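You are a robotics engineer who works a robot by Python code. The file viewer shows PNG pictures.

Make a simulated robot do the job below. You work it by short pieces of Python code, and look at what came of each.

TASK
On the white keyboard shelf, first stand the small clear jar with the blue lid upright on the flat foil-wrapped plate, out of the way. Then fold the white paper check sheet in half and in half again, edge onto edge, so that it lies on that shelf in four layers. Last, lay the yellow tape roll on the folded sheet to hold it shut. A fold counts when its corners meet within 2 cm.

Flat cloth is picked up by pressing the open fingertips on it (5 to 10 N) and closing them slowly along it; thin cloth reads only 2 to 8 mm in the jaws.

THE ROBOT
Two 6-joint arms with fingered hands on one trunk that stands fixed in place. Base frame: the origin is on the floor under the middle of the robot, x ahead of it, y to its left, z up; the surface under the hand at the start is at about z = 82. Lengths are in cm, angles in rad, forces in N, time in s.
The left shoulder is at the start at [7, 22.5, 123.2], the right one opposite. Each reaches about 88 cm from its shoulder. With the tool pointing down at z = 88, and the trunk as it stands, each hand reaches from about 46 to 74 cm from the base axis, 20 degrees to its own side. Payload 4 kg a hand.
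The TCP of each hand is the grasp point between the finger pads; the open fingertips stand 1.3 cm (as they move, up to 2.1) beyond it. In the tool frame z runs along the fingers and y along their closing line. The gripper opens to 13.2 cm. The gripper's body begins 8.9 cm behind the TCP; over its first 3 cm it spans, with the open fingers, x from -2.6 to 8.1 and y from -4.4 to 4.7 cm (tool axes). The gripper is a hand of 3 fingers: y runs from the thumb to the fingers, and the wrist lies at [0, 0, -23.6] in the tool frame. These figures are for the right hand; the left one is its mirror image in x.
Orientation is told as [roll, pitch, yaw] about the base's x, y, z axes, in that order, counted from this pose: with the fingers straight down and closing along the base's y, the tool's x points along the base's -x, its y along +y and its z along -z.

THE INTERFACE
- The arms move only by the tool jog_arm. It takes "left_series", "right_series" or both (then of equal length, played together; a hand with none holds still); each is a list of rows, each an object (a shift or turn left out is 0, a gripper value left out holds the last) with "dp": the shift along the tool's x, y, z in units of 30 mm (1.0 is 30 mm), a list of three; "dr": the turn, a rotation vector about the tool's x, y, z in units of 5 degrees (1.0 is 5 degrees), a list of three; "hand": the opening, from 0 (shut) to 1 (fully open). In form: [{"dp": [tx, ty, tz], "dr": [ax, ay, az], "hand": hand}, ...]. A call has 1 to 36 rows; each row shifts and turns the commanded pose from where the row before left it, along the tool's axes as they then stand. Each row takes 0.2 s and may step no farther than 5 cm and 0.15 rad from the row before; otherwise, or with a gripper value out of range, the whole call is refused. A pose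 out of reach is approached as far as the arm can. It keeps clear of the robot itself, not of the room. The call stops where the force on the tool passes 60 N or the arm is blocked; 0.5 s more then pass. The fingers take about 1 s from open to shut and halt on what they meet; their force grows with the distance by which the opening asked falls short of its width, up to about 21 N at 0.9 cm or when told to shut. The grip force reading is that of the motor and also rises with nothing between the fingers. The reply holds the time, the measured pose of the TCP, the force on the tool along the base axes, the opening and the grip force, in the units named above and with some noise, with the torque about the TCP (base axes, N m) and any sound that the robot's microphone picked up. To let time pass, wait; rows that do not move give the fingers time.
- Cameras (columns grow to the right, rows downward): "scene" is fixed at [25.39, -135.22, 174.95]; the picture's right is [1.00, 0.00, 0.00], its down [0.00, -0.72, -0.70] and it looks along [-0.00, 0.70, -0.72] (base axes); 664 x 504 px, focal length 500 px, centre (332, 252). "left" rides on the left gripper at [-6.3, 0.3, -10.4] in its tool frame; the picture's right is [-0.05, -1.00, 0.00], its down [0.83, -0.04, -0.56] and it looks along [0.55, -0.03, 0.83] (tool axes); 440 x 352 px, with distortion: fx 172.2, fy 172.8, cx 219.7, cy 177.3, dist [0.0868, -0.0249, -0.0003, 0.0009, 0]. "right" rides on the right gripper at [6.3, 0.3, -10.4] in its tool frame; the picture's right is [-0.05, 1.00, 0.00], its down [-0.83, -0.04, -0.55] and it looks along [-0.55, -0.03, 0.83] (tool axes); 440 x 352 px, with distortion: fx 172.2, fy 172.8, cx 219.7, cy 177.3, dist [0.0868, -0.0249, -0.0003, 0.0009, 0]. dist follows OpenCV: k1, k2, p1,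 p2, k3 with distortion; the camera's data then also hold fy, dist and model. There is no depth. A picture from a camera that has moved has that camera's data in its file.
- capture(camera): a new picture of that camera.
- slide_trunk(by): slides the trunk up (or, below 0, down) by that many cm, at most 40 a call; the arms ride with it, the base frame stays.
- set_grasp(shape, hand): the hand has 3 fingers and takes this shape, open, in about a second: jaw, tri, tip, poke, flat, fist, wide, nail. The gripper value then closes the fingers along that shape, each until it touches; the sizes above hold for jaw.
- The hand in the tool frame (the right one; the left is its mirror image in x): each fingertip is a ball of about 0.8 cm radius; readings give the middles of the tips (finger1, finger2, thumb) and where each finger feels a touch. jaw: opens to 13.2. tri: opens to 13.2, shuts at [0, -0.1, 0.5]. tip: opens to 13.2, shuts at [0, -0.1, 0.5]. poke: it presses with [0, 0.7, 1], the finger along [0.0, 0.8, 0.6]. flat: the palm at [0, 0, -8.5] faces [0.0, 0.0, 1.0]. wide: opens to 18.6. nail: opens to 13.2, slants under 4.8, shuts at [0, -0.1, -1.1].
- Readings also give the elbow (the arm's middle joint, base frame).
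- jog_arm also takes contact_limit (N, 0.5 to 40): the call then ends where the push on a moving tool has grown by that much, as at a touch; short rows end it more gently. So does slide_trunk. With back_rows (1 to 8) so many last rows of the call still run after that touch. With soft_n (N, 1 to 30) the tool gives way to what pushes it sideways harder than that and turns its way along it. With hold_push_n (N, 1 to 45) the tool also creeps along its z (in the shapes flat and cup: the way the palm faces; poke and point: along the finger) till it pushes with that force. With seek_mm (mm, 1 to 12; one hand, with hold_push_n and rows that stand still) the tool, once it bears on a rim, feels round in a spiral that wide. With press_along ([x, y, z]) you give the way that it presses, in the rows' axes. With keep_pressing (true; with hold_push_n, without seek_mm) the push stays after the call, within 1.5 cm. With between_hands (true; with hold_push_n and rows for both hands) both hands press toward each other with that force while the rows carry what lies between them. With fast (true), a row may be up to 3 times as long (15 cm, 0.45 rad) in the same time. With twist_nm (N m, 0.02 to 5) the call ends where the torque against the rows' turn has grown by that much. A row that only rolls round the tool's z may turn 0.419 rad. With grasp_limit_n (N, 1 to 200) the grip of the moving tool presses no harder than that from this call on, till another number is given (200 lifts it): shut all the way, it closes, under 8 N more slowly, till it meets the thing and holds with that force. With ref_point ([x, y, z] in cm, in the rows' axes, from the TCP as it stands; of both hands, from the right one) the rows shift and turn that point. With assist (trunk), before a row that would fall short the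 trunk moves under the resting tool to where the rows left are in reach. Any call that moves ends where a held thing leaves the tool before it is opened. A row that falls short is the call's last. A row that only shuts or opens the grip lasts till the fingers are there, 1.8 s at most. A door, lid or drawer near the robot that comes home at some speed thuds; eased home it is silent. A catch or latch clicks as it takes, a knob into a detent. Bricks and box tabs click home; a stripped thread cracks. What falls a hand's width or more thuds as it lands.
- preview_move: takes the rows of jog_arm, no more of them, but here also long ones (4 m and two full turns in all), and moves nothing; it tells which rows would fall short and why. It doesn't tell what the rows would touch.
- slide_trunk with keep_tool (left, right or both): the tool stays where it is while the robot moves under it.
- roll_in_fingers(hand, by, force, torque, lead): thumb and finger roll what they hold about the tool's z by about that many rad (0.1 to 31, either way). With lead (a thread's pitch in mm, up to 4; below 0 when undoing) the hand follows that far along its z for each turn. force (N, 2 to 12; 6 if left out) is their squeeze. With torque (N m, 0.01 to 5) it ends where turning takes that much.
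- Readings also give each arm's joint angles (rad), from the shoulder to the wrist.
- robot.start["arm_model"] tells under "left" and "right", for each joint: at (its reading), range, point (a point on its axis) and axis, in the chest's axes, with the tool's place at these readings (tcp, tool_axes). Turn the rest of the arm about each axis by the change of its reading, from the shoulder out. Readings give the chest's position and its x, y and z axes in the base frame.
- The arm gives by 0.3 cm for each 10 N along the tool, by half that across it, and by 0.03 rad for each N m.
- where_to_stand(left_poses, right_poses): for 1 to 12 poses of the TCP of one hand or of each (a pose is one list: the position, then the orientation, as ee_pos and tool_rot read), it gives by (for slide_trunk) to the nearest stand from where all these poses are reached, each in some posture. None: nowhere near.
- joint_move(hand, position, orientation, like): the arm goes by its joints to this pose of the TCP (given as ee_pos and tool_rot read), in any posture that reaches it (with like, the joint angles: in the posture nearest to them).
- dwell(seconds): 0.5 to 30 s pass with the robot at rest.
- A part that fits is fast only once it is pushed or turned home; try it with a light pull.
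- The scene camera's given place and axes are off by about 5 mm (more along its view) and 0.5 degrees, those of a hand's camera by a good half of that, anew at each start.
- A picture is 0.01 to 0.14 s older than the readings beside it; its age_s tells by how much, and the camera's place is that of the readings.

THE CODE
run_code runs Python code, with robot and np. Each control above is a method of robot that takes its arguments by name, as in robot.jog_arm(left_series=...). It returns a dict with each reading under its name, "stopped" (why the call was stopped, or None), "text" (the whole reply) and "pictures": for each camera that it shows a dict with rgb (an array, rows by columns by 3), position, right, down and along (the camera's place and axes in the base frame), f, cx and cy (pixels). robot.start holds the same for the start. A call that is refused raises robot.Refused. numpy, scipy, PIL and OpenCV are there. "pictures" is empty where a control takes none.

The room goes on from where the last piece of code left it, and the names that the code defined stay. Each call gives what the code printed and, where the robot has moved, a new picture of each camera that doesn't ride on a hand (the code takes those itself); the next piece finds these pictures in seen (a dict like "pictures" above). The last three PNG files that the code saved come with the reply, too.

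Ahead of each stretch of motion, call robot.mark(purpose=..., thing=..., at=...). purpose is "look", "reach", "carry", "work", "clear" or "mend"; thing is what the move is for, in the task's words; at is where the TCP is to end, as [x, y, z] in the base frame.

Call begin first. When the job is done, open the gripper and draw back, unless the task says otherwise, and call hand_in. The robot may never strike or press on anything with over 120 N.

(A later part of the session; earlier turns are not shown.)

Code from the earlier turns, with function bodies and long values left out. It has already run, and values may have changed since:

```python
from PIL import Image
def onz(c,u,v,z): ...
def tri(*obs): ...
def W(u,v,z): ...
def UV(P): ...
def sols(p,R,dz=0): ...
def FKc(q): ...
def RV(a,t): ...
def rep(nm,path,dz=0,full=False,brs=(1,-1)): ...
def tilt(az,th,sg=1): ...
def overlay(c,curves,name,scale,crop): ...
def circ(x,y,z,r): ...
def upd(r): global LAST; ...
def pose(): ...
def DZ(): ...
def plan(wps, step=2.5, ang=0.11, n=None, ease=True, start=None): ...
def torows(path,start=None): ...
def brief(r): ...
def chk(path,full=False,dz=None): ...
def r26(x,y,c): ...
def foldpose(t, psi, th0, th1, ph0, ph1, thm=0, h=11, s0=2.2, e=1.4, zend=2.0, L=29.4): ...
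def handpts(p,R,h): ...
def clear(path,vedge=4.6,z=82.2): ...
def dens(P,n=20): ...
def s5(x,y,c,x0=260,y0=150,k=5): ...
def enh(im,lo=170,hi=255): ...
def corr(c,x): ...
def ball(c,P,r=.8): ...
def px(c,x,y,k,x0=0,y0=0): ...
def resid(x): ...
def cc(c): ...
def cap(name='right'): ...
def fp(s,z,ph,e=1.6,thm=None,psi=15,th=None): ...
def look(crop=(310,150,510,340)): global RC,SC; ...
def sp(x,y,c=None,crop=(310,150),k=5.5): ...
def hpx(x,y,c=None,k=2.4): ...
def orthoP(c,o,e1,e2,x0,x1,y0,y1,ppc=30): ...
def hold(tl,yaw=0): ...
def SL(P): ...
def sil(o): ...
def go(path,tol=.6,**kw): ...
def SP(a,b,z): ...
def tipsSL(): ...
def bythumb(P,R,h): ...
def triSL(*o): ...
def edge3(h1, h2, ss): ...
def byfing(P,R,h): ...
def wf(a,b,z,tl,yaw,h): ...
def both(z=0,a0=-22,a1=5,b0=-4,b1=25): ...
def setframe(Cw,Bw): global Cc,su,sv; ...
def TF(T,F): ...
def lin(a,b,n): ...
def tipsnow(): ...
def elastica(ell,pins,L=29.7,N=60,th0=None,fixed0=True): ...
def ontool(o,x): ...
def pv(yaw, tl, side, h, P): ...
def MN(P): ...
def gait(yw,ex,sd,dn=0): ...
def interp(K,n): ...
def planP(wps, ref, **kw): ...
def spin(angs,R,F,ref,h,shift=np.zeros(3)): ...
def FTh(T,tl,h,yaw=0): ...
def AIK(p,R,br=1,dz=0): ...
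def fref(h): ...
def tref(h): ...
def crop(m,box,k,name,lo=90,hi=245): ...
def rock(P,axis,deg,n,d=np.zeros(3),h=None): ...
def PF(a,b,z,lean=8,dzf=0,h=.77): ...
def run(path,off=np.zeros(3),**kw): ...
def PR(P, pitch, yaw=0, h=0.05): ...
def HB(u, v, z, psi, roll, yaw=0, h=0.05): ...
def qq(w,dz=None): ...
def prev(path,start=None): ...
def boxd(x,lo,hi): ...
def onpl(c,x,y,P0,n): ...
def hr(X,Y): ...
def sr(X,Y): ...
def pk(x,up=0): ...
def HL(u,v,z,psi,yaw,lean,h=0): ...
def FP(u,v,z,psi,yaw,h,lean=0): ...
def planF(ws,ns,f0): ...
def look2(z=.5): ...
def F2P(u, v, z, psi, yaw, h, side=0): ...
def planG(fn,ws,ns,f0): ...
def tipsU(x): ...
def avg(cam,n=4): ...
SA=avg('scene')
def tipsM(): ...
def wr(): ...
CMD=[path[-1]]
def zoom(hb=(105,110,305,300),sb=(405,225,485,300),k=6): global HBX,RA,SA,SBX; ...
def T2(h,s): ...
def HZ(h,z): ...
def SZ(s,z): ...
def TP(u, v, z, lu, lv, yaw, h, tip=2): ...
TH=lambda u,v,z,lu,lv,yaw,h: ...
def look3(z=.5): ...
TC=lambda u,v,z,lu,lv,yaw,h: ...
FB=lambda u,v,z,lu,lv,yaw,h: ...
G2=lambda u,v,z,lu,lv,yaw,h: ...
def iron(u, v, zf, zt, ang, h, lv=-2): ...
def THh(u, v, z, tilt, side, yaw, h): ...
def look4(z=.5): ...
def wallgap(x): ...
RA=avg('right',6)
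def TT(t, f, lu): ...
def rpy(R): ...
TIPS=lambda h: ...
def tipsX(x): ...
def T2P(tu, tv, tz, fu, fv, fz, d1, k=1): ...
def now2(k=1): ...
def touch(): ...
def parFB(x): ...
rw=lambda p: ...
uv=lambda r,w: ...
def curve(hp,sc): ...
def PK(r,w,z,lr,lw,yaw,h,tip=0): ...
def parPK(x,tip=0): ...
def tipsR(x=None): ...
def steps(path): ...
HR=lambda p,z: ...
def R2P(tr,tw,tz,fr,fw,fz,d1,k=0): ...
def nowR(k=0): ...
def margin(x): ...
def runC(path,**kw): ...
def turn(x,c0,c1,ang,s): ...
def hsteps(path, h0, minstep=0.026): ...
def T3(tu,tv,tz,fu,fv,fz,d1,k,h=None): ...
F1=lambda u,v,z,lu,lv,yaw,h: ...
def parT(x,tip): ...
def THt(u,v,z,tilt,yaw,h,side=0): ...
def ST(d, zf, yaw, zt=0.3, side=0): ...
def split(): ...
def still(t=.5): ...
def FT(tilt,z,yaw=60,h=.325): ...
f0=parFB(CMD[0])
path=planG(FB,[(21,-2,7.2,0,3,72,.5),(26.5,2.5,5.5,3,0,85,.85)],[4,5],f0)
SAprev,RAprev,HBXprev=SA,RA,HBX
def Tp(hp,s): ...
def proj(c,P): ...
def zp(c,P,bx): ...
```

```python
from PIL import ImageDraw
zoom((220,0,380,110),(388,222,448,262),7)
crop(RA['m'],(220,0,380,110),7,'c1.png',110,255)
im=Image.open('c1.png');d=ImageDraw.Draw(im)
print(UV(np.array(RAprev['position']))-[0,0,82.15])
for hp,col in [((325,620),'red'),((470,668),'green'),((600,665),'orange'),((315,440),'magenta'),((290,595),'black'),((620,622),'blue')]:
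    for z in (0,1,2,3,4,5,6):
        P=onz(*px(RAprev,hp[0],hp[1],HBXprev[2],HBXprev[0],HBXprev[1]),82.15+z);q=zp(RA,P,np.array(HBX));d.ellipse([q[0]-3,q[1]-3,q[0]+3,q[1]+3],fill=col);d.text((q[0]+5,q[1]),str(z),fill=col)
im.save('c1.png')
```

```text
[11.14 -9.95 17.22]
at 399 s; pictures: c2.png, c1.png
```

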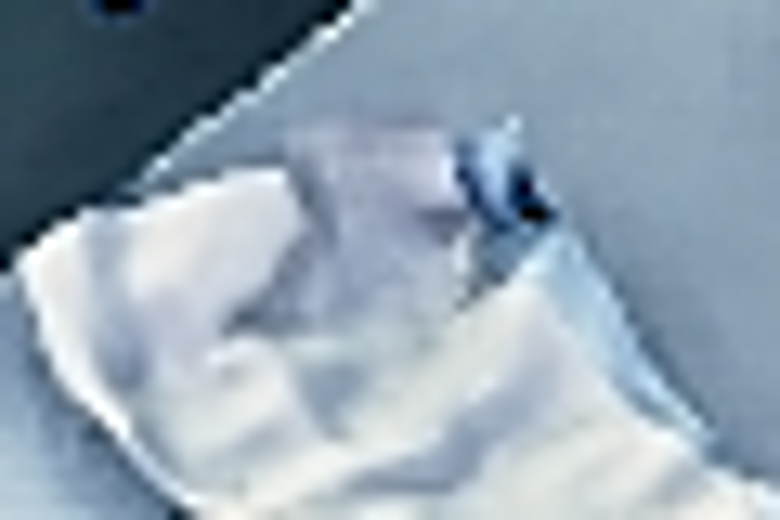

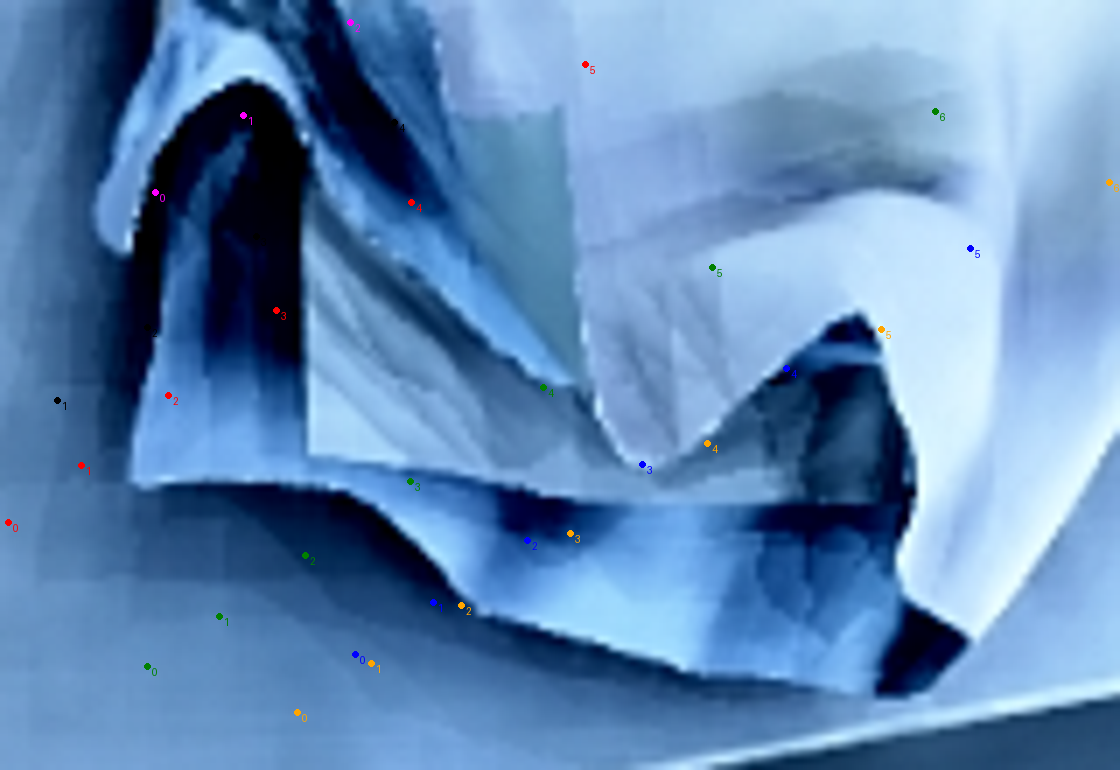

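```python
RAtop,HBXtop=RA,HBX
for yaw in (160,190,205,215,228,-100,-106):
    print(yaw,[((lu,lv),margin(FB(21.5,-2,7.5,lu,lv,yaw,.6))[0]) for lu,lv in [(0,0),(0,15),(0,30),(15,0),(15,15),(30,0),(-10,15)]])
```

```text
160 [((0, 0), 0.51), ((0, 15), 0.41), ((0, 30), 0.25), ((15, 0), 0.56), ((15, 15), 0.53), ((30, 0), 0.45), ((-10, 15), 0.32)]
190 [((0, 0), 0.51), ((0, 15), 0.41), ((0, 30), 0.25), ((15, 0), 0.56), ((15, 15), 0.53), ((30, 0), 0.45), ((-10, 15), 0.32)]
205 [((0, 0), 0.51), ((0, 15), 0.41), ((0, 30), 0.25), ((15, 0), 0.56), ((15, 15), 0.53), ((30, 0), 0.45), ((-10, 15), 0.32)]
215 [((0, 0), 0.4), ((0, 15), 0.41), ((0, 30), 0.25), ((15, 0), 0.39), ((15, 15), 0.53), ((30, 0), 0.39), ((-10, 15), 0.32)]
228 [((0, 0), 0.17), ((0, 15), 0.41), ((0, 30), 0.25), ((15, 0), 0.16), ((15, 15), 0.53), ((30, 0), 0.16), ((-10, 15), 0.32)]
-100 [((0, 0), 0.11), ((0, 15), 0.28), ((0, 30), 0.25), ((15, 0), 0.12), ((15, 15), 0.17), ((30, 0), 0.12), ((-10, 15), 0.16)]
-106 [((0, 0), 0.0), ((0, 15), 0.38), ((0, 30), 0.25), ((15, 0), 0.01), ((15, 15), 0.27), ((30, 0), 0.01), ((-10, 15), 0.27)]
at 399 s; pictures: none, as the robot has not moved
```

```python
f0=parFB(CMD[0])
path=planG(FB,[(24,0.5,7.6,3,8,150,.8),(20,0,7.2,0,18,228,.7)],[9,11],f0)
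print(steps(path),min(margin(x)[0] for x in path),[round(float(tipsX(x)[:,2].min()),1) for x in path])
print(tipsX(path[-1]).round(1),UV(path[-1][0]+path[-1][1]@np.array([6.3,.3,-10.4]))-[0,0,82.15])
for x in path[:8]: print(tipsX(x).round(1).tolist())
```

```text
0.128 0.29 [5.1, 5.4, 5.7, 5.9, 6.1, 6.3, 6.3, 6.3, 6.3, 6.2, 6.1, 6.0, 6.0, 5.9, 5.8, 5.8, 5.7, 5.7, 5.7, 5.7]
[[24.8 -2.7  7.5]
 [23.2 -4.5  8.1]
 [15.9  3.4  5.7]] [24.44  7.48 15.71]
[[19.9, 0.7, 5.7], [19.8, 3.2, 5.7], [32.7, 2.4, 5.1]]
[[19.9, -0.4, 6.1], [19.5, 2.0, 6.0], [32.4, 3.0, 5.4]]
[[20.0, -1.4, 6.4], [19.3, 1.0, 6.4], [31.9, 3.5, 5.7]]
[[20.2, -2.3, 6.8], [19.2, -0.1, 6.7], [31.3, 3.9, 5.9]]
[[20.5, -3.2, 7.1], [19.2, -1.1, 7.0], [30.6, 4.4, 6.1]]
[[20.8, -3.9, 7.4], [19.3, -2.0, 7.3], [29.8, 4.8, 6.3]]
[[21.2, -4.5, 7.7], [19.4, -2.8, 7.6], [29.0, 5.2, 6.3]]
[[21.6, -5.0, 7.9], [19.6, -3.6, 7.8], [28.0, 5.5, 6.3]]
at 399 s; pictures: none, as the robot has not moved
```

```python
robot.mark(purpose='look',thing='layers at the open end of the check sheet',at=list(path[-1][0]))
r=runC(path)
look4(.5)
```

```text
t 403.2 stop None w 9.28 gf 0.2 q [2.541, 0.916, 0.0, 2.234, 1.155, 0.777, -1.986]
[[24.66, -2.66, 7.44], [23.06, -4.28, 7.89], [15.75, 3.53, 5.34]] ('F uvz', array([0.7, 0.3, 0.9]), 'M uvz', array([-0.01, -0.05, -0.02])) mean None touch None
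at 403 s; pictures: scene, r1.png, s.png, o1.png
```

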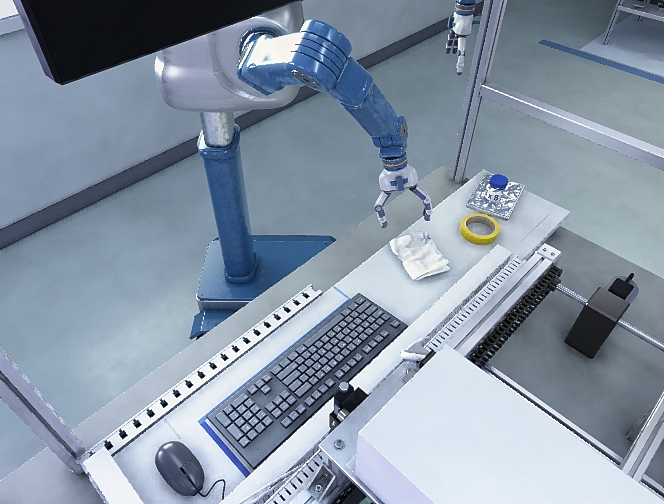

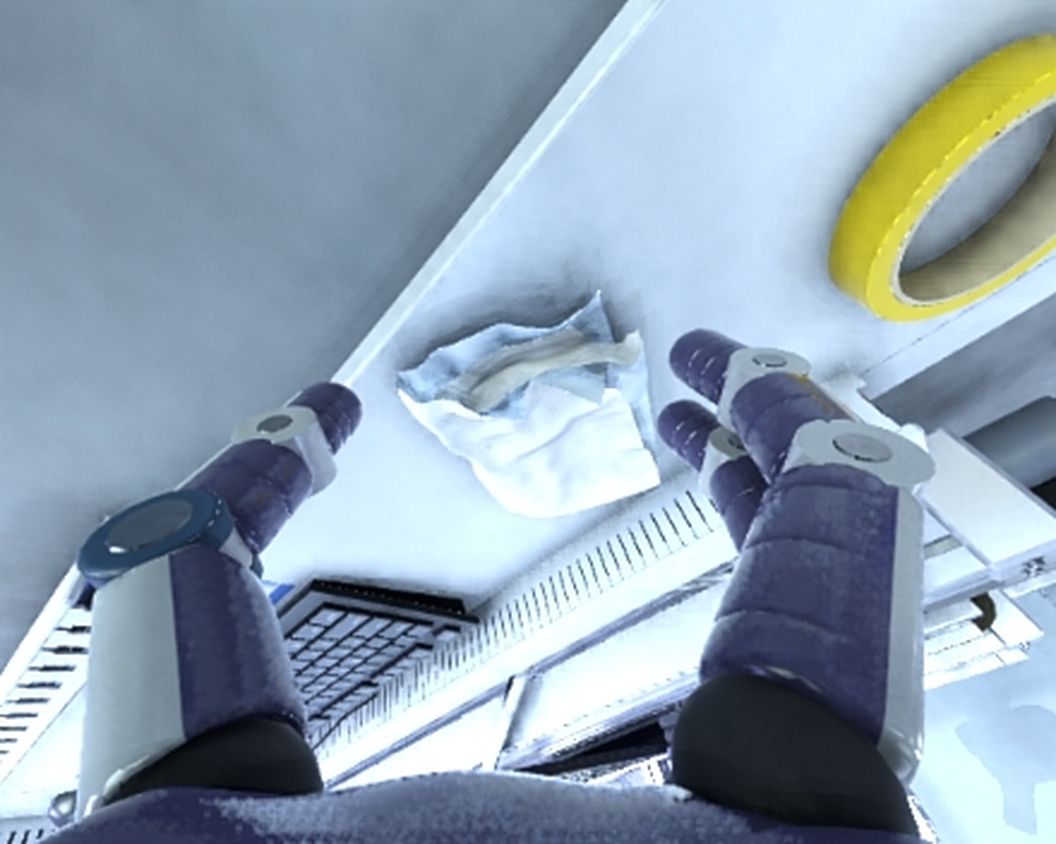

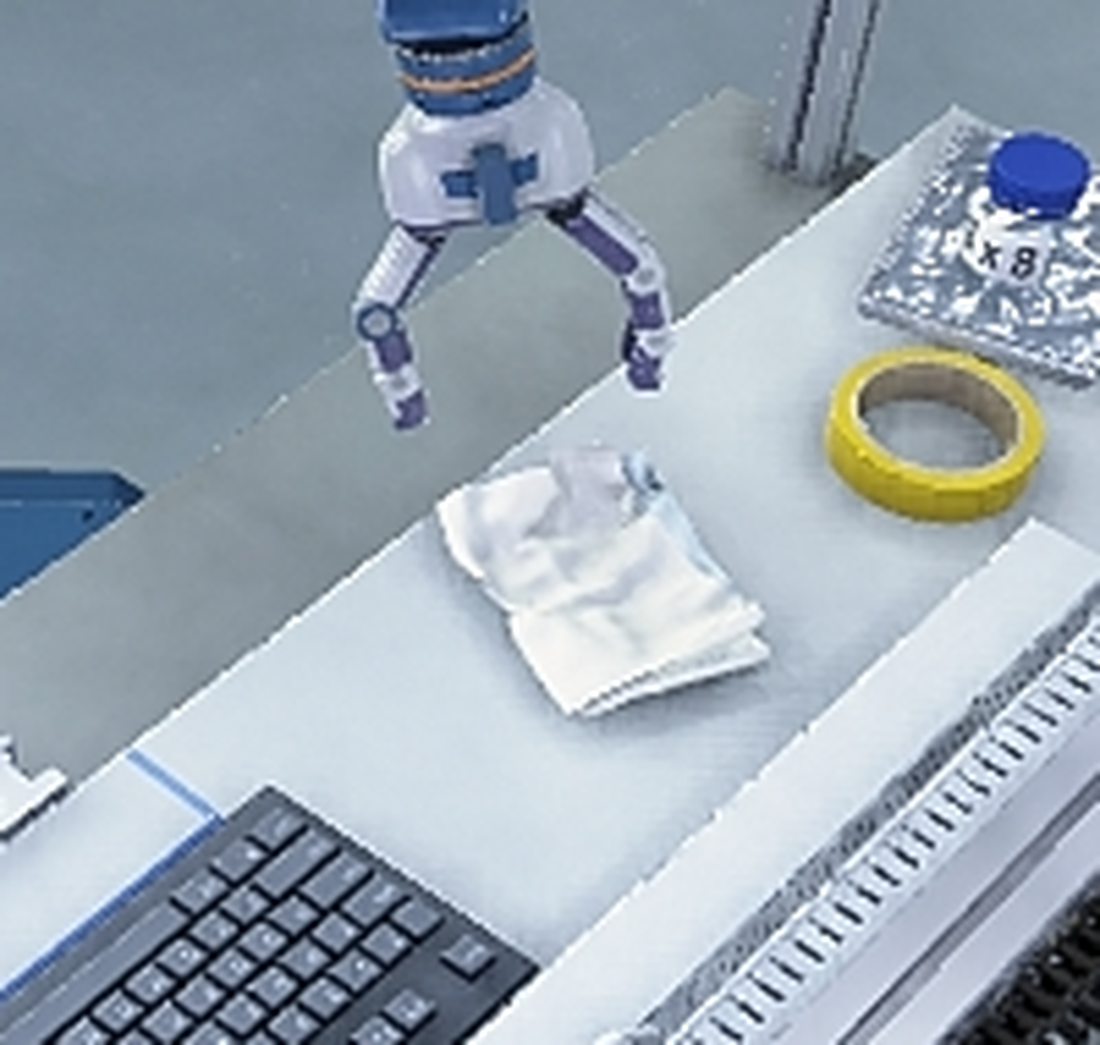

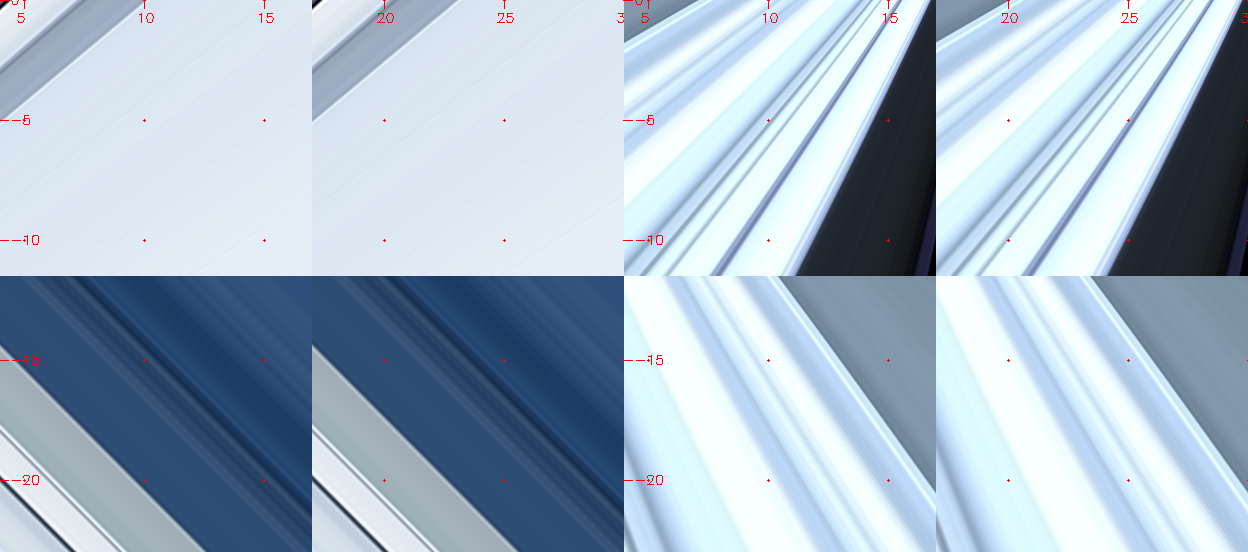

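```python
def proj(c,P):
    P=np.asarray(P,float);D=P-np.array(c['position'])
    X=[D@np.array(c[k]) for k in ('right','down','along')]
    x,y=X[0]/X[2],X[1]/X[2]
    if c.get('dist') is not None:
        k1,k2,p1,p2,k3=c['dist'];r2=x*x+y*y;g=1+k1*r2+k2*r2*r2
        x,y=x*g+2*p1*x*y+p2*(r2+2*x*x),y*g+p1*(r2+2*y*y)+2*p2*x*y
    return np.stack([c['f']*x+c['cx'],c.get('fy',c['f'])*y+c['cy']],-1)
zoom((160,112,285,200),(388,222,448,262),9)
crop(RA['m'],(160,112,285,200),9,'c1.png',120,255)
```

```text
at 403 s; pictures: c2.png, c1.png
```

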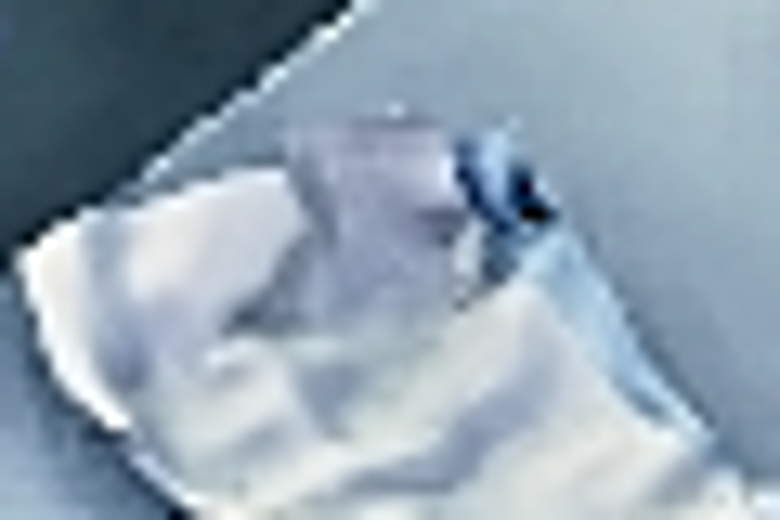

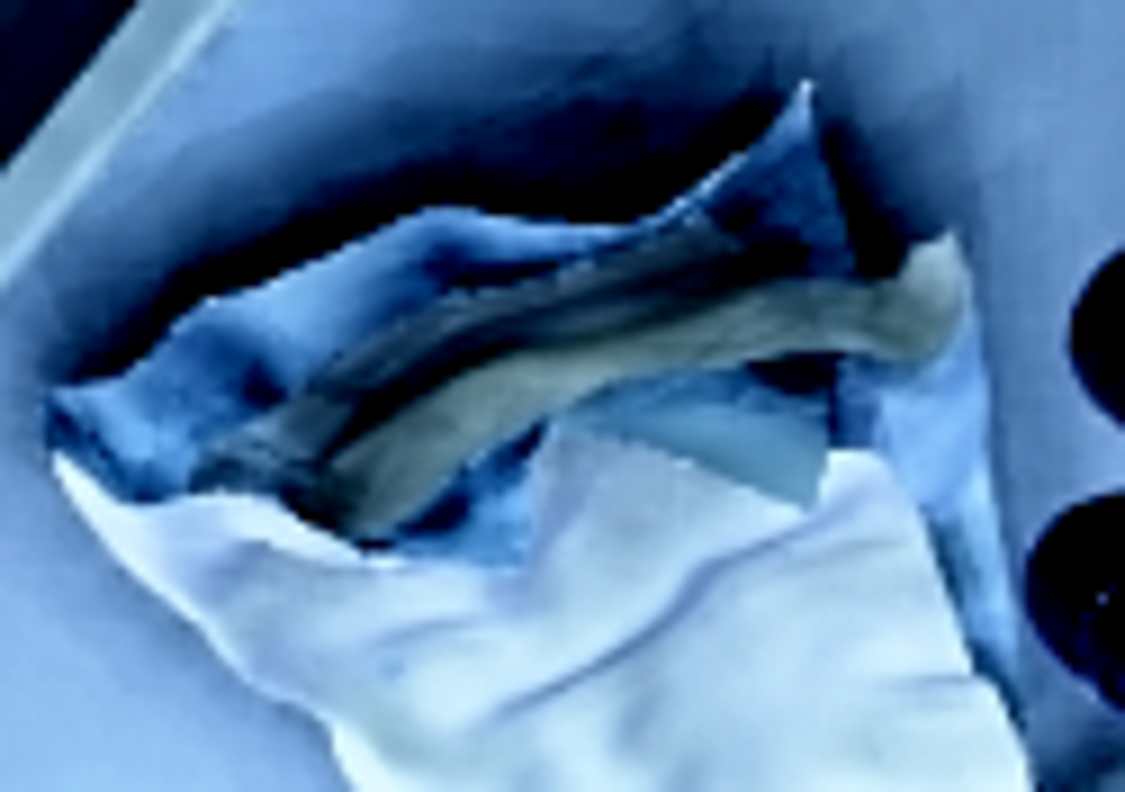

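```python
def curve2(hp,poly,C2=None,B2=None):
    C2=C2 or RAtop;B2=B2 or HBXtop
    poly=np.array(poly,float);S=np.vstack([np.linspace(poly[i],poly[i+1],15) for i in range(len(poly)-1)]);out=[]
    for h in hp:
        c=[tri(px(RA,h[0],h[1],HBX[2],HBX[0],HBX[1]),px(C2,s[0],s[1],B2[2],B2[0],B2[1])) for s in S]
        P,e=min(c,key=lambda x:x[1][0]);out.append(np.r_[UV(P)-[0,0,82.15],e[0]])
    return np.array(out)
V0=np.array([9.8,-11.5]);er_=np.array([.935,-.355]);ew_=np.array([.355,.935])
def pk(A): A=np.atleast_2d(A);return np.c_[(A[:,:2]-V0)@er_,(A[:,:2]-V0)@ew_,A[:,2:]].round(2)
for n,hp,poly in [('L1',[(50,395),(130,375),(205,303),(430,210),(620,228),(805,85)],[(925,690),(875,690),(700,675),(480,610),(340,490),(135,487)]),
 ('L2',[(190,470),(300,385),(450,295),(600,255),(700,210)],[(950,505),(890,505),(560,500),(420,465),(308,455)]),
 ('L3',[(360,540),(470,460),(600,385),(800,352),(920,365),(950,232)],[(880,365),(800,372),(570,385),(380,245),(305,140),(250,80),(150,160),(125,255)]),
 ('L4',[(55,455),(140,505),(250,495),(370,555),(520,568),(550,420),(810,510)],[(970,640),(905,590),(915,470),(860,310),(640,470),(580,380),(560,105)])]:
    A=curve2(hp,poly);print(n,'len',np.linalg.norm(np.diff(A[:,:3],axis=0),axis=1).sum().round(1));print(pk(A))
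```

```text
L1 len 9.7
[[ 0.59 13.38  0.79  0.  ]
 [ 1.66 13.45  1.28  0.01]
 [ 2.76 13.61  0.94  0.03]
 [ 5.52 13.46  1.09  0.01]
 [ 7.29 12.95  2.24  0.01]
 [ 9.65 13.14  1.75  0.02]]
L2 len 7.0
[[ 1.36 11.71  1.02  0.  ]
 [ 3.09 12.02  0.89  0.01]
 [ 5.22 12.39  1.18  0.02]
 [ 6.97 12.42  1.8   0.01]
 [ 8.15 12.57  2.08  0.  ]]
L3 len 8.2
[[ 3.16 10.89  2.41  0.21]
 [ 4.63 11.29  2.63  0.03]
 [ 6.38 11.62  2.82  0.  ]
 [ 8.49 11.12  3.21  0.01]
 [ 9.55 10.73  3.79  0.01]
 [10.36 11.62  3.09  0.  ]]
L4 len 11.6
[[ 0.13 12.66  0.86  0.  ]
 [ 1.24 12.74  2.51  0.  ]
 [ 2.27 12.1   2.41  0.  ]
 [ 3.52 12.09  4.16  0.  ]
 [ 4.78 11.02  4.24  0.01]
 [ 5.78 12.04  3.45  0.01]
 [ 7.85 10.51  4.8   0.01]]
at 403 s; pictures: none, as the robot has not moved
```

```python
for h in (.1,.3,.5):
    P=handpts(*TP(0,0,.85,0,0,0,h,2));print(h,np.round(P[(P[:,2]<92)&(P[:,1]<1)]-[0,0,82.15,0],1).tolist())
def PIN2(u,v,zf,zt,yaw,d):
    # fingers' middle at u,v,zf; thumb d away at height zt
    y=np.hypot(d,zt-zf);h=(y-1.72)/13.2;t=np.degrees(np.arctan2(zt-zf-.1,d));a=np.radians(yaw);l=t*np.array([-np.sin(a),np.cos(a)])
    return TP(u,v,zf,l[0],l[1],yaw,h,3)
for a in [(16.6,-11.3,5.5,5.5,154,3),(16.6,-11.3,.5,1.2,154,3),(16.6,-11.3,.5,2,154,7),(13,-15,.5,2,80,7),(13,-15,.5,1.5,80,7),(15,-15,.5,2,80,7),(13,-15,.5,.3,80,8.7)]:
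    x=PIN2(*a);print(a,margin(x),tipsX(x).round(1).tolist(),wallgap(x))
```

```text
0.1 [[0.0, 0.1, 0.8, 0.8], [0.0, -1.2, 2.3, 0.9], [-0.0, -2.2, 4.6, 1.1], [-0.0, -2.0, 9.8, 1.2]]
0.3 [[-0.0, 0.1, 0.8, 0.8], [0.0, -1.2, 2.3, 0.9], [-0.0, -1.6, 4.6, 1.1], [0.0, -0.7, 9.8, 1.2]]
0.5 [[-0.0, 0.1, 0.8, 0.8], [0.0, -1.2, 2.3, 0.9], [-0.0, -1.0, 4.6, 1.1], [0.0, 0.6, 9.8, 1.2]]
(16.6, -11.3, 5.5, 5.5, 154, 3) (0.61, 2.19) [[17.7, -11.8, 5.5], [15.5, -10.8, 5.5], [17.9, -8.6, 5.5]] 8.36
(16.6, -11.3, 0.5, 1.2, 154, 3) (0.08, 2.79) [[17.7, -11.8, 0.5], [15.5, -10.8, 0.5], [17.9, -8.6, 1.2]] 5.33
(16.6, -11.3, 0.5, 2, 154, 7) (0.14, 2.72) [[17.7, -11.8, 0.5], [15.5, -10.8, 0.5], [19.7, -5.0, 2.0]] 6.14
(13, -15, 0.5, 2, 80, 7) (0.13, 2.73) [[12.8, -16.2, 0.5], [13.2, -13.8, 0.5], [19.9, -16.2, 2.0]] 3.59
(13, -15, 0.5, 1.5, 80, 7) (0.16, 2.71) [[12.8, -16.2, 0.5], [13.2, -13.8, 0.5], [19.9, -16.2, 1.5]] 3.54
(15, -15, 0.5, 2, 80, 7) (0.06, 2.81) [[14.8, -16.2, 0.5], [15.2, -13.8, 0.5], [21.9, -16.2, 2.0]] 3.59
(13, -15, 0.5, 0.3, 80, 8.7) (0.17, 2.7) [[12.8, -16.2, 0.5], [13.2, -13.8, 0.5], [21.6, -16.5, 0.3]] 3.2
at 403 s; pictures: none, as the robot has not moved
```

```python
f0=parFB(CMD[0]);print(np.round(f0,2))
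xa=PIN2(16.6,-11.3,3.6,3.7,154,3.2);fa_=parFB(xa);print(np.round(fa_,2))
path=planG(FB,[(18.2,-7,7.8,0,7,185,.35),(fa_[0],fa_[1],6.2,0,0,157,.13),fa_],[6,5,3],f0)
print(steps(path),min(margin(x)[0] for x in path))
for x in path: print(pk(tipsX(x)).round(1).tolist(),round(x[2],2))
```

```text
[ 20.   -0.    7.2  -0.   18.  228.    0.7]
[ 17.28  -9.92   4.12   0.     0.   154.     0.11]
0.142 0.35
[[10.6, 11.5, 7.8], [9.4, 9.4, 8.2], [1.3, 15.1, 6.0]] 0.64
[[10.2, 9.7, 7.9], [8.7, 7.8, 8.2], [2.1, 14.1, 6.3]] 0.57
[[9.8, 8.2, 7.9], [8.1, 6.4, 8.1], [2.9, 13.1, 6.5]] 0.51
[[9.4, 6.9, 7.8], [7.5, 5.3, 8.0], [3.7, 12.0, 6.7]] 0.46
[[9.1, 5.8, 7.8], [7.0, 4.5, 7.8], [4.3, 11.0, 6.9]] 0.4
[[8.7, 4.9, 7.6], [6.5, 3.8, 7.7], [4.9, 10.0, 7.0]] 0.35
[[8.4, 4.1, 7.4], [6.1, 3.3, 7.4], [5.4, 9.0, 7.0]] 0.3
[[8.1, 3.4, 7.1], [5.7, 2.9, 7.1], [5.8, 8.0, 6.9]] 0.24
[[7.8, 2.9, 6.6], [5.4, 2.6, 6.6], [6.2, 7.0, 6.6]] 0.19
[[7.7, 2.5, 6.2], [5.2, 2.5, 6.2], [6.4, 6.2, 6.2]] 0.15
[[7.6, 2.4, 5.7], [5.1, 2.5, 5.7], [6.5, 5.9, 5.8]] 0.13
[[7.5, 2.5, 5.1], [5.1, 2.6, 5.1], [6.5, 5.8, 5.2]] 0.12
[[7.5, 2.5, 4.4], [5.1, 2.7, 4.4], [6.6, 5.8, 4.5]] 0.11
[[7.5, 2.5, 3.6], [5.1, 2.7, 3.6], [6.6, 5.8, 3.7]] 0.11
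at 403 s; pictures: none, as the robot has not moved
```

```python
robot.mark(purpose='reach',thing='white paper check sheet (pin near the first fold)',at=list(path[-1][0]))
r=runC(path)
look4(1.5)
```

```text
t 406.4 stop None w 1.44 gf 0.0 q [2.3, 0.86, 0.0, 1.59, 2.272, 0.689, -1.885]
[[17.41, -11.8, 3.47], [15.25, -10.77, 3.45], [17.77, -8.25, 3.56]] ('F uvz', array([-0.6, -0.2,  0. ]), 'M uvz', array([ 0.03,  0.01, -0.01])) mean None touch None
at 406 s; pictures: scene, r1.png, s.png, o1.png
```

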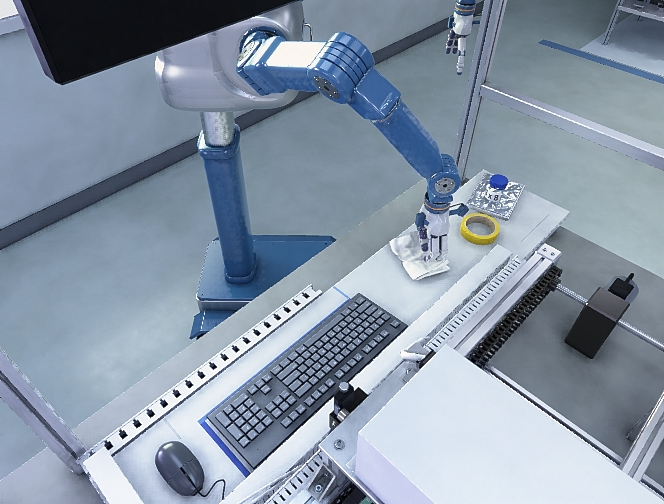

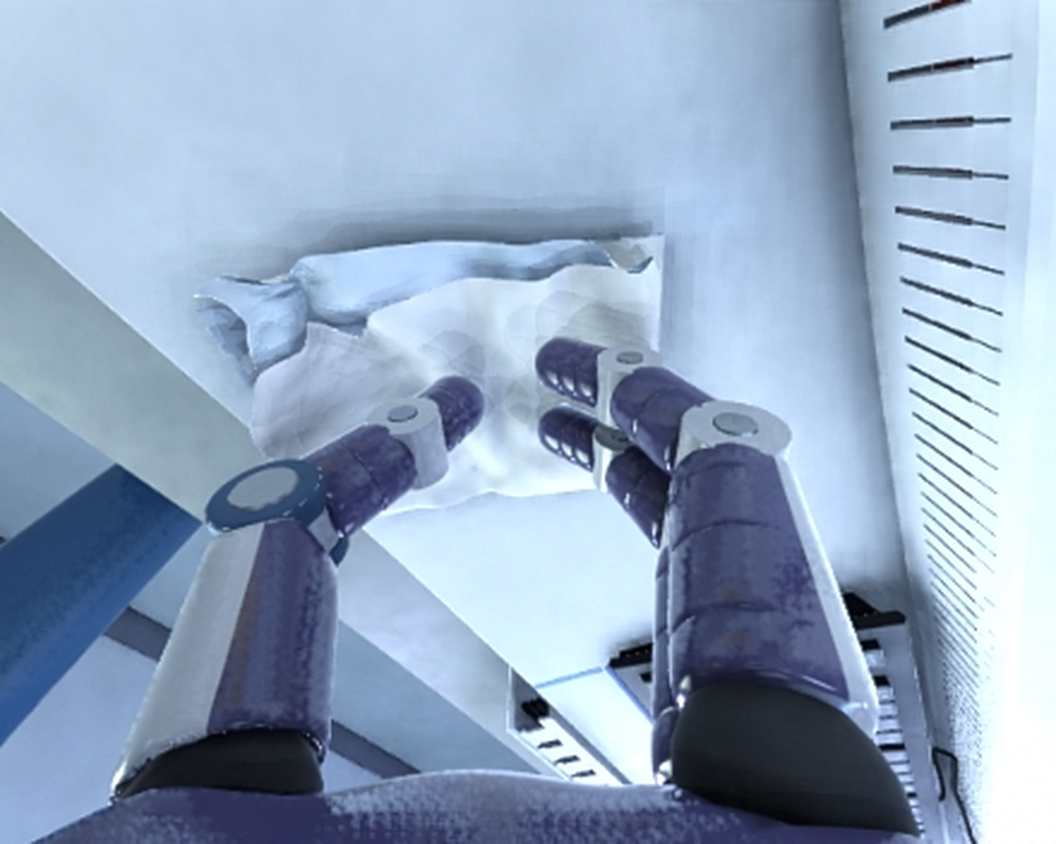

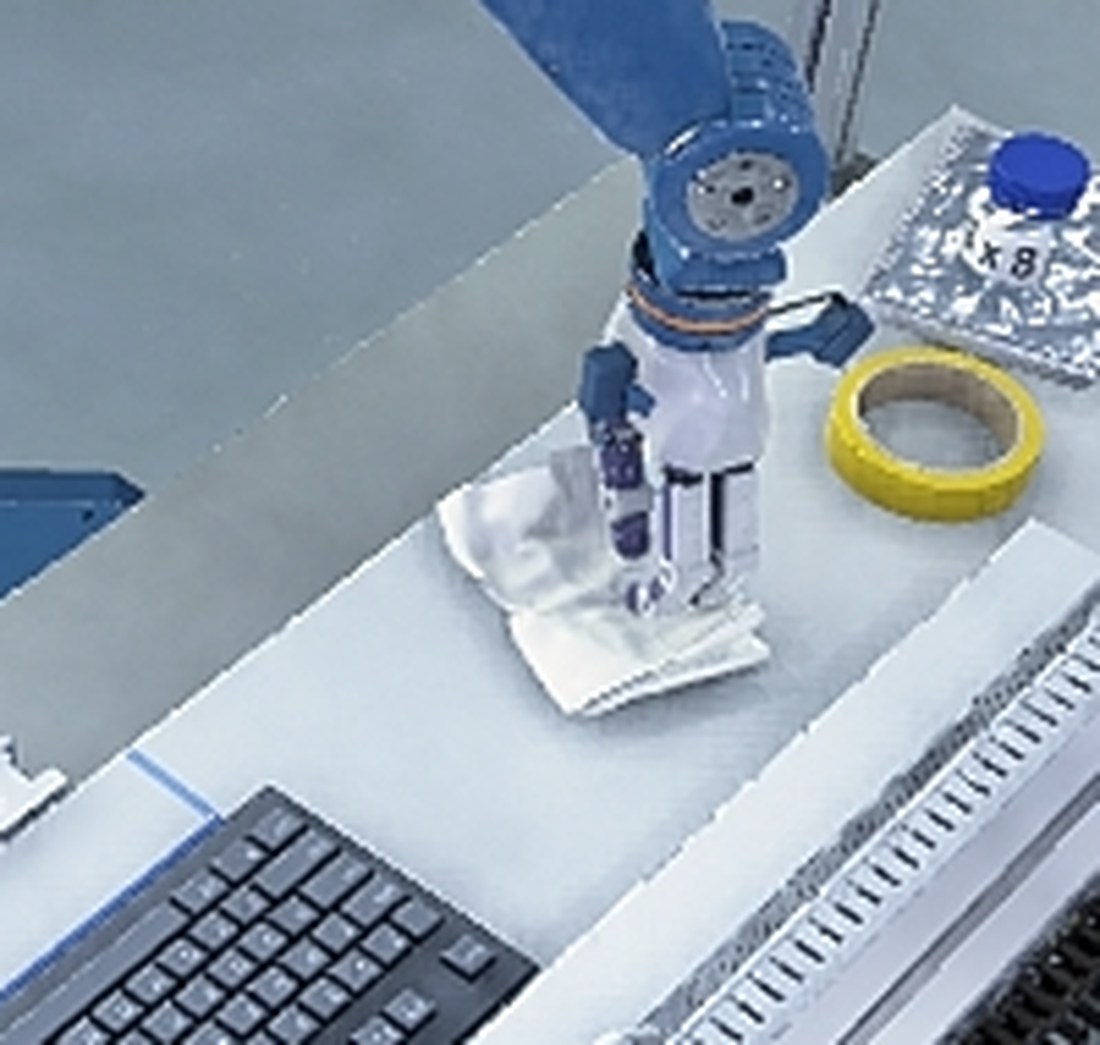

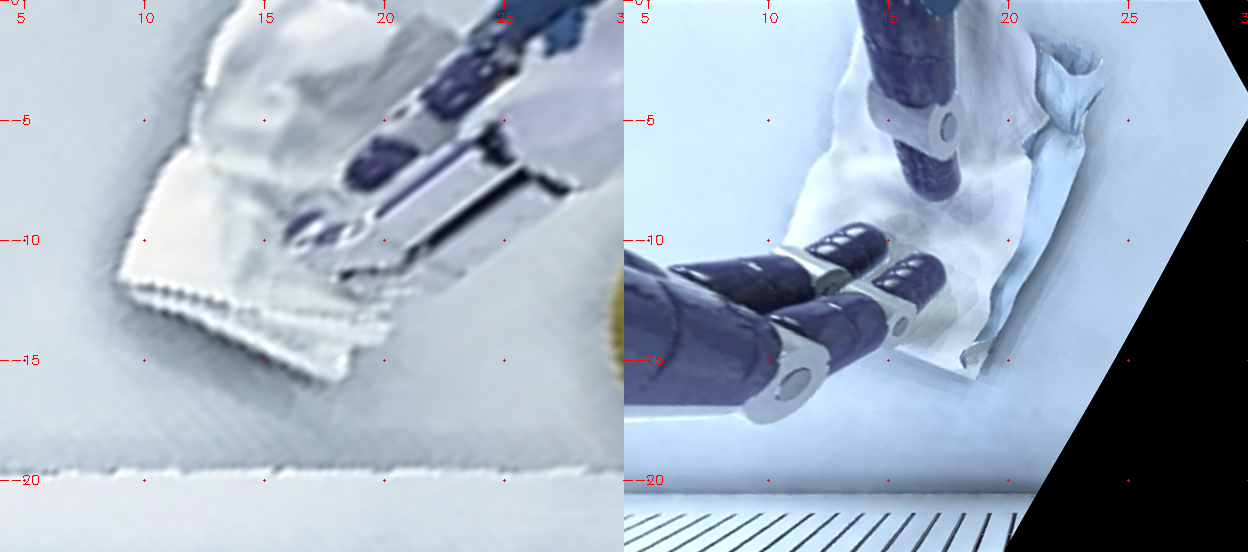

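```python
zoom((70,85,290,215),(388,226,458,286),5)
crop(RA['m'],(70,85,290,215),5,'c1.png',110,245)
print(UV(np.array(RA['position']))-[0,0,82.15])
```

```text
[ 22.34 -13.53  14.78]
at 406 s; pictures: c2.png, c1.png
```

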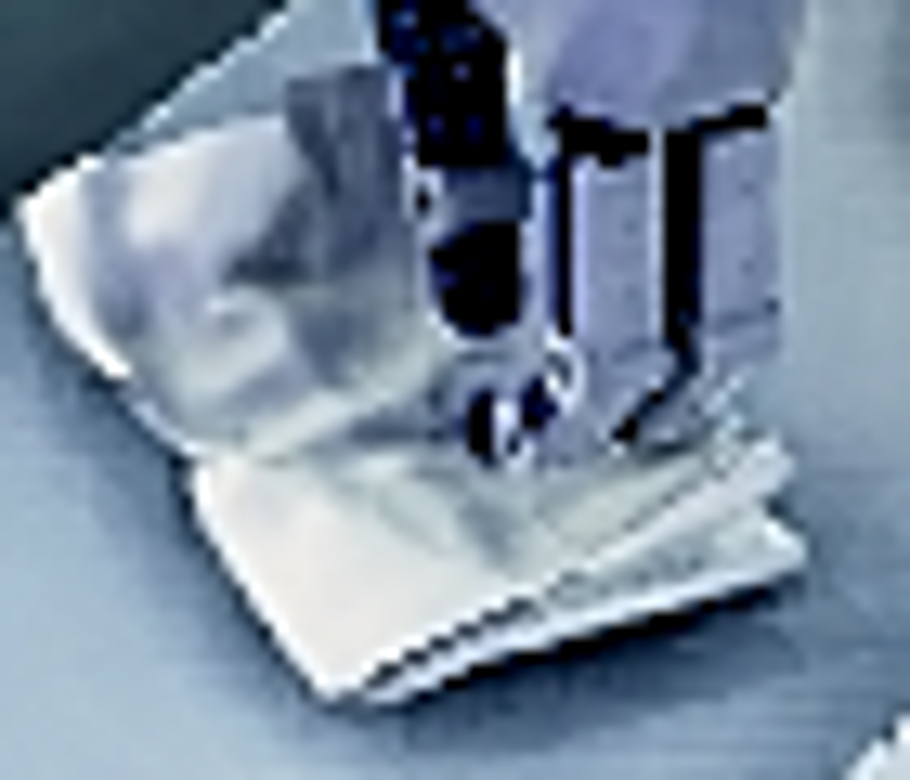

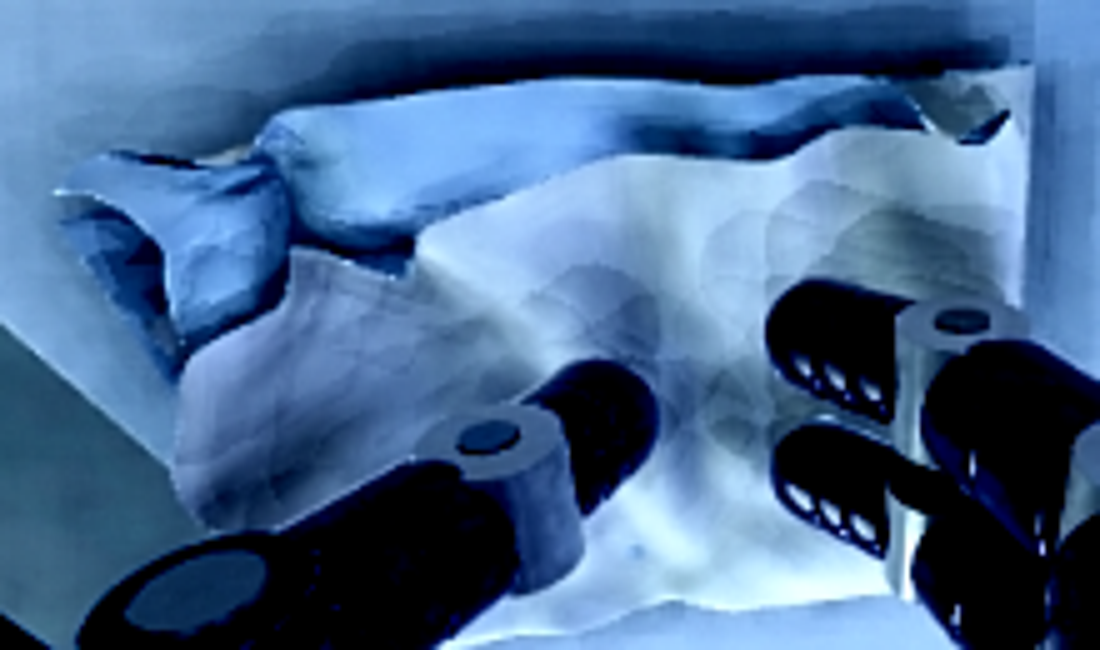

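```python
P2=(16.75,-11.35)
hh=CMD[0][2]
def PS(zf,zt,d,yaw=154,c=None):
    c=c or P2;return PIN2(c[0],c[1],zf,zt,yaw,d)
path=[PS(zf,zt,3.2) for zf,zt in [(3,3.15),(2.4,2.6),(1.85,2.1),(1.35,1.65),(.95,1.3),(.68,1.1),(.52,1.0),(.47,1.0)]]
path=[(p,R,hh) for p,R,h in path]+[PS(.47,1.1,d) for d in (3.9,4.6,5.3)]+[PS(.47,1.1,5.3)]
print([round(x[2],3) for x in path],min(margin(x)[0] for x in path))
robot.mark(purpose='work',thing='white paper check sheet (iron the top layers flat)',at=list(path[-1][0]))
r=runC(path);print(split())
look4(1.0)
```

```text
[np.float64(0.112), np.float64(0.112), np.float64(0.112), np.float64(0.112), np.float64(0.112), np.float64(0.112), np.float64(0.112), np.float64(0.112), np.float64(0.169), np.float64(0.221), np.float64(0.274), np.float64(0.274)] 0.19
t 409.3 stop None w 3.82 gf 2.7 q [2.183, 0.822, 0.0, 1.506, 2.534, 0.665, -2.101]
[[17.72, -11.86, 0.79], [15.71, -10.58, 0.85], [18.91, -6.63, 1.39]] ('F uvz', array([-0.6, -1.3, 10.7]), 'M uvz', array([-0.25,  0.16,  0.04])) mean None touch None
fingers 11.2 thumb -0.5
at 409 s; pictures: scene, r1.png, s.png, o1.png
```

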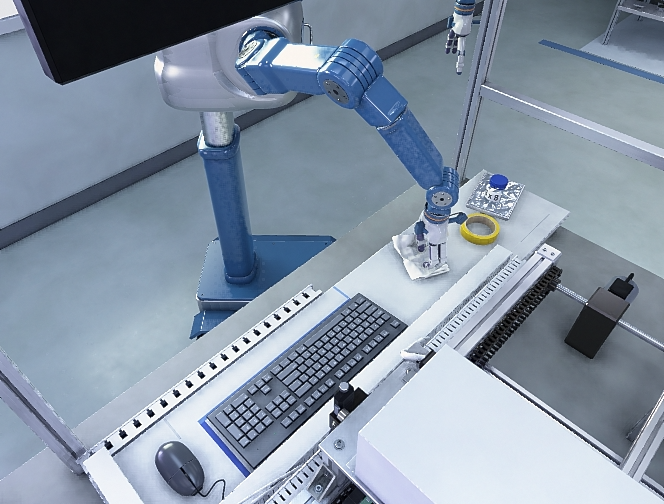

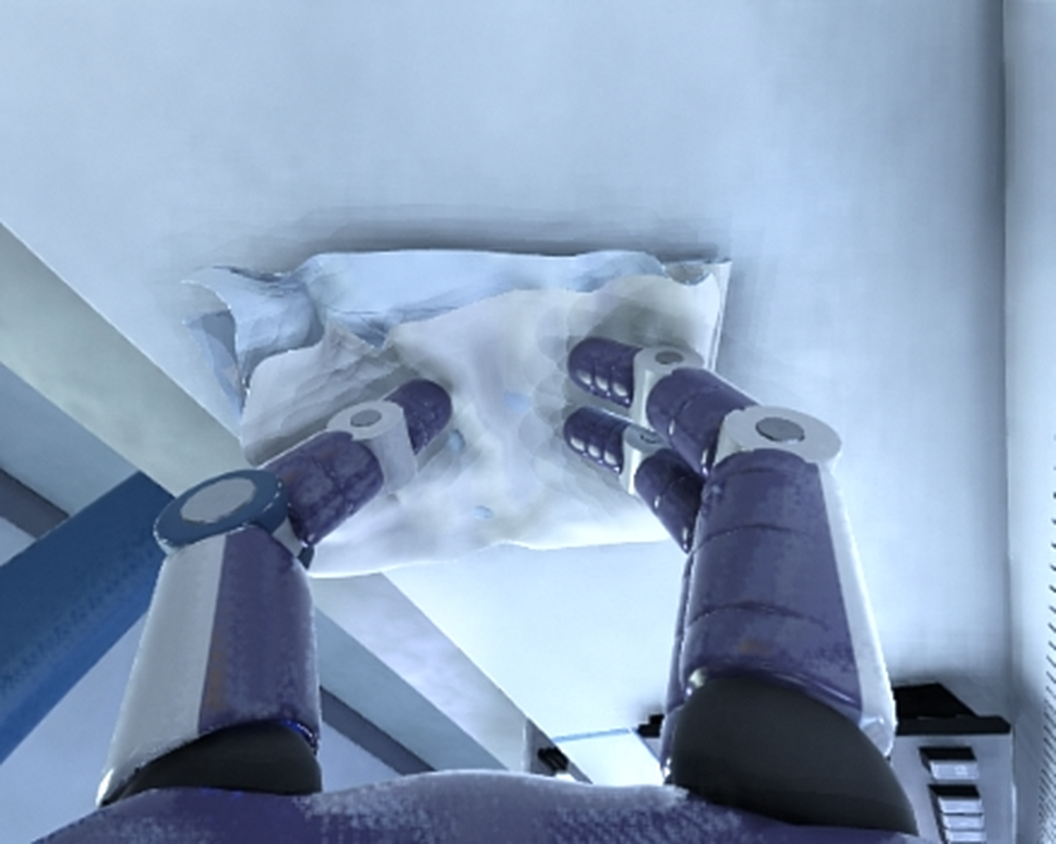

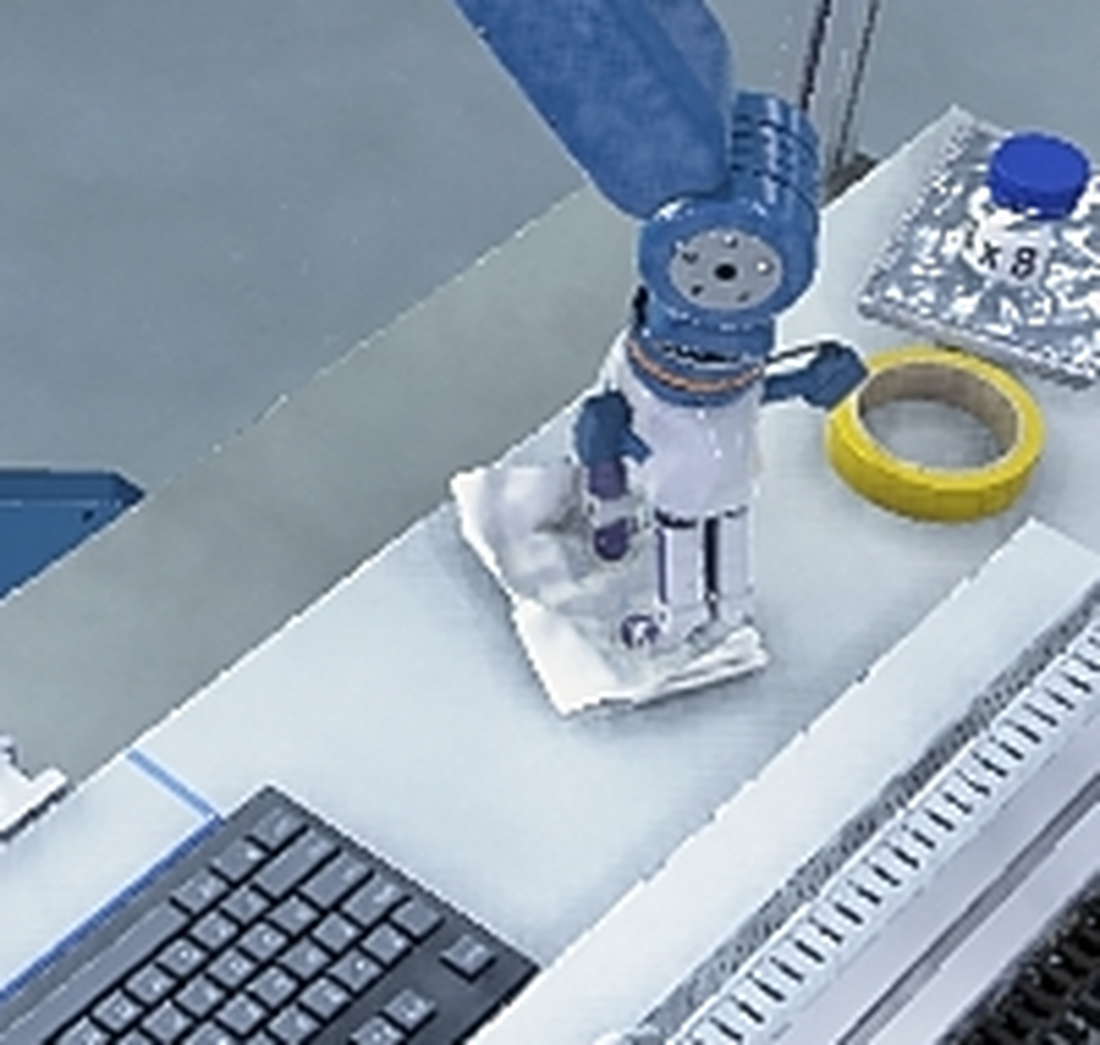

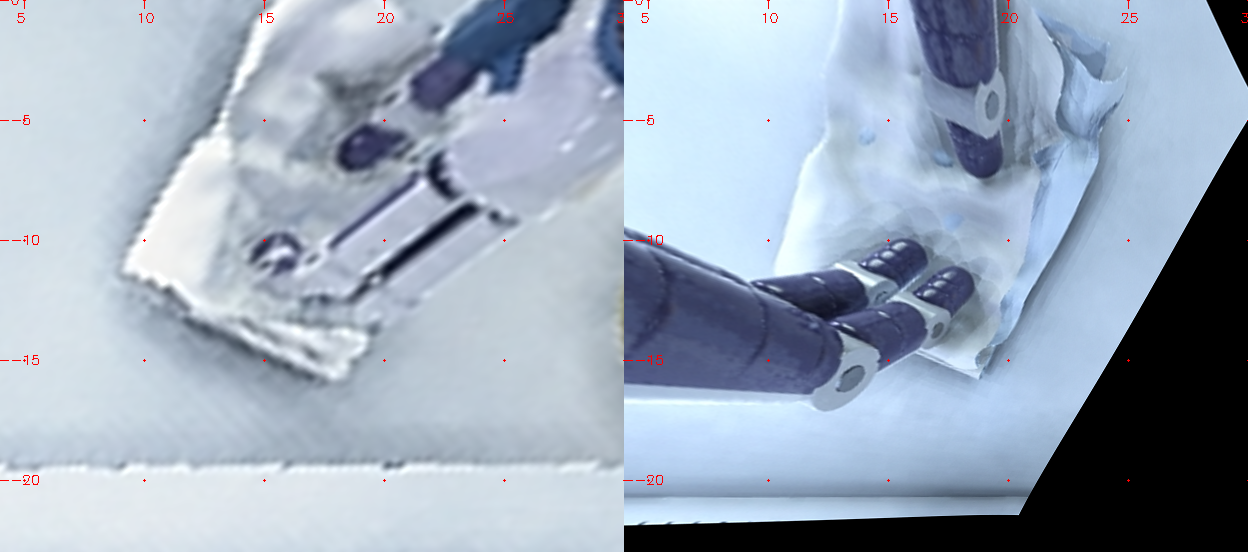

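```python
path=[PS(.47,1.15,d) for d in (5.95,6.6,7.25)]+[PS(.47,1.15,7.25)]*2
r=runC(path);print(split())
zoom((50,85,270,235),(388,226,458,286),5)
crop(RA['m'],(50,85,270,235),5,'c1.png',110,245)
print(UV(np.array(RA['position']))-[0,0,82.15])
```

```text
t 410.9 stop None w 5.54 gf 0.0 q [2.203, 0.812, 0.0, 1.557, 2.475, 0.642, -2.03]
[[17.79, -11.72, 0.78], [15.65, -10.61, 0.7], [19.85, -4.66, 1.45]] ('F uvz', array([-0.8,  1.9, 12.7]), 'M uvz', array([-0.35,  0.23, -0.07])) mean [-0.82, 1.67, 10.73] touch None
fingers 11.4 thumb -0.6
[ 23.33 -12.38  12.25]
at 411 s; pictures: scene, c2.png, c1.png
```

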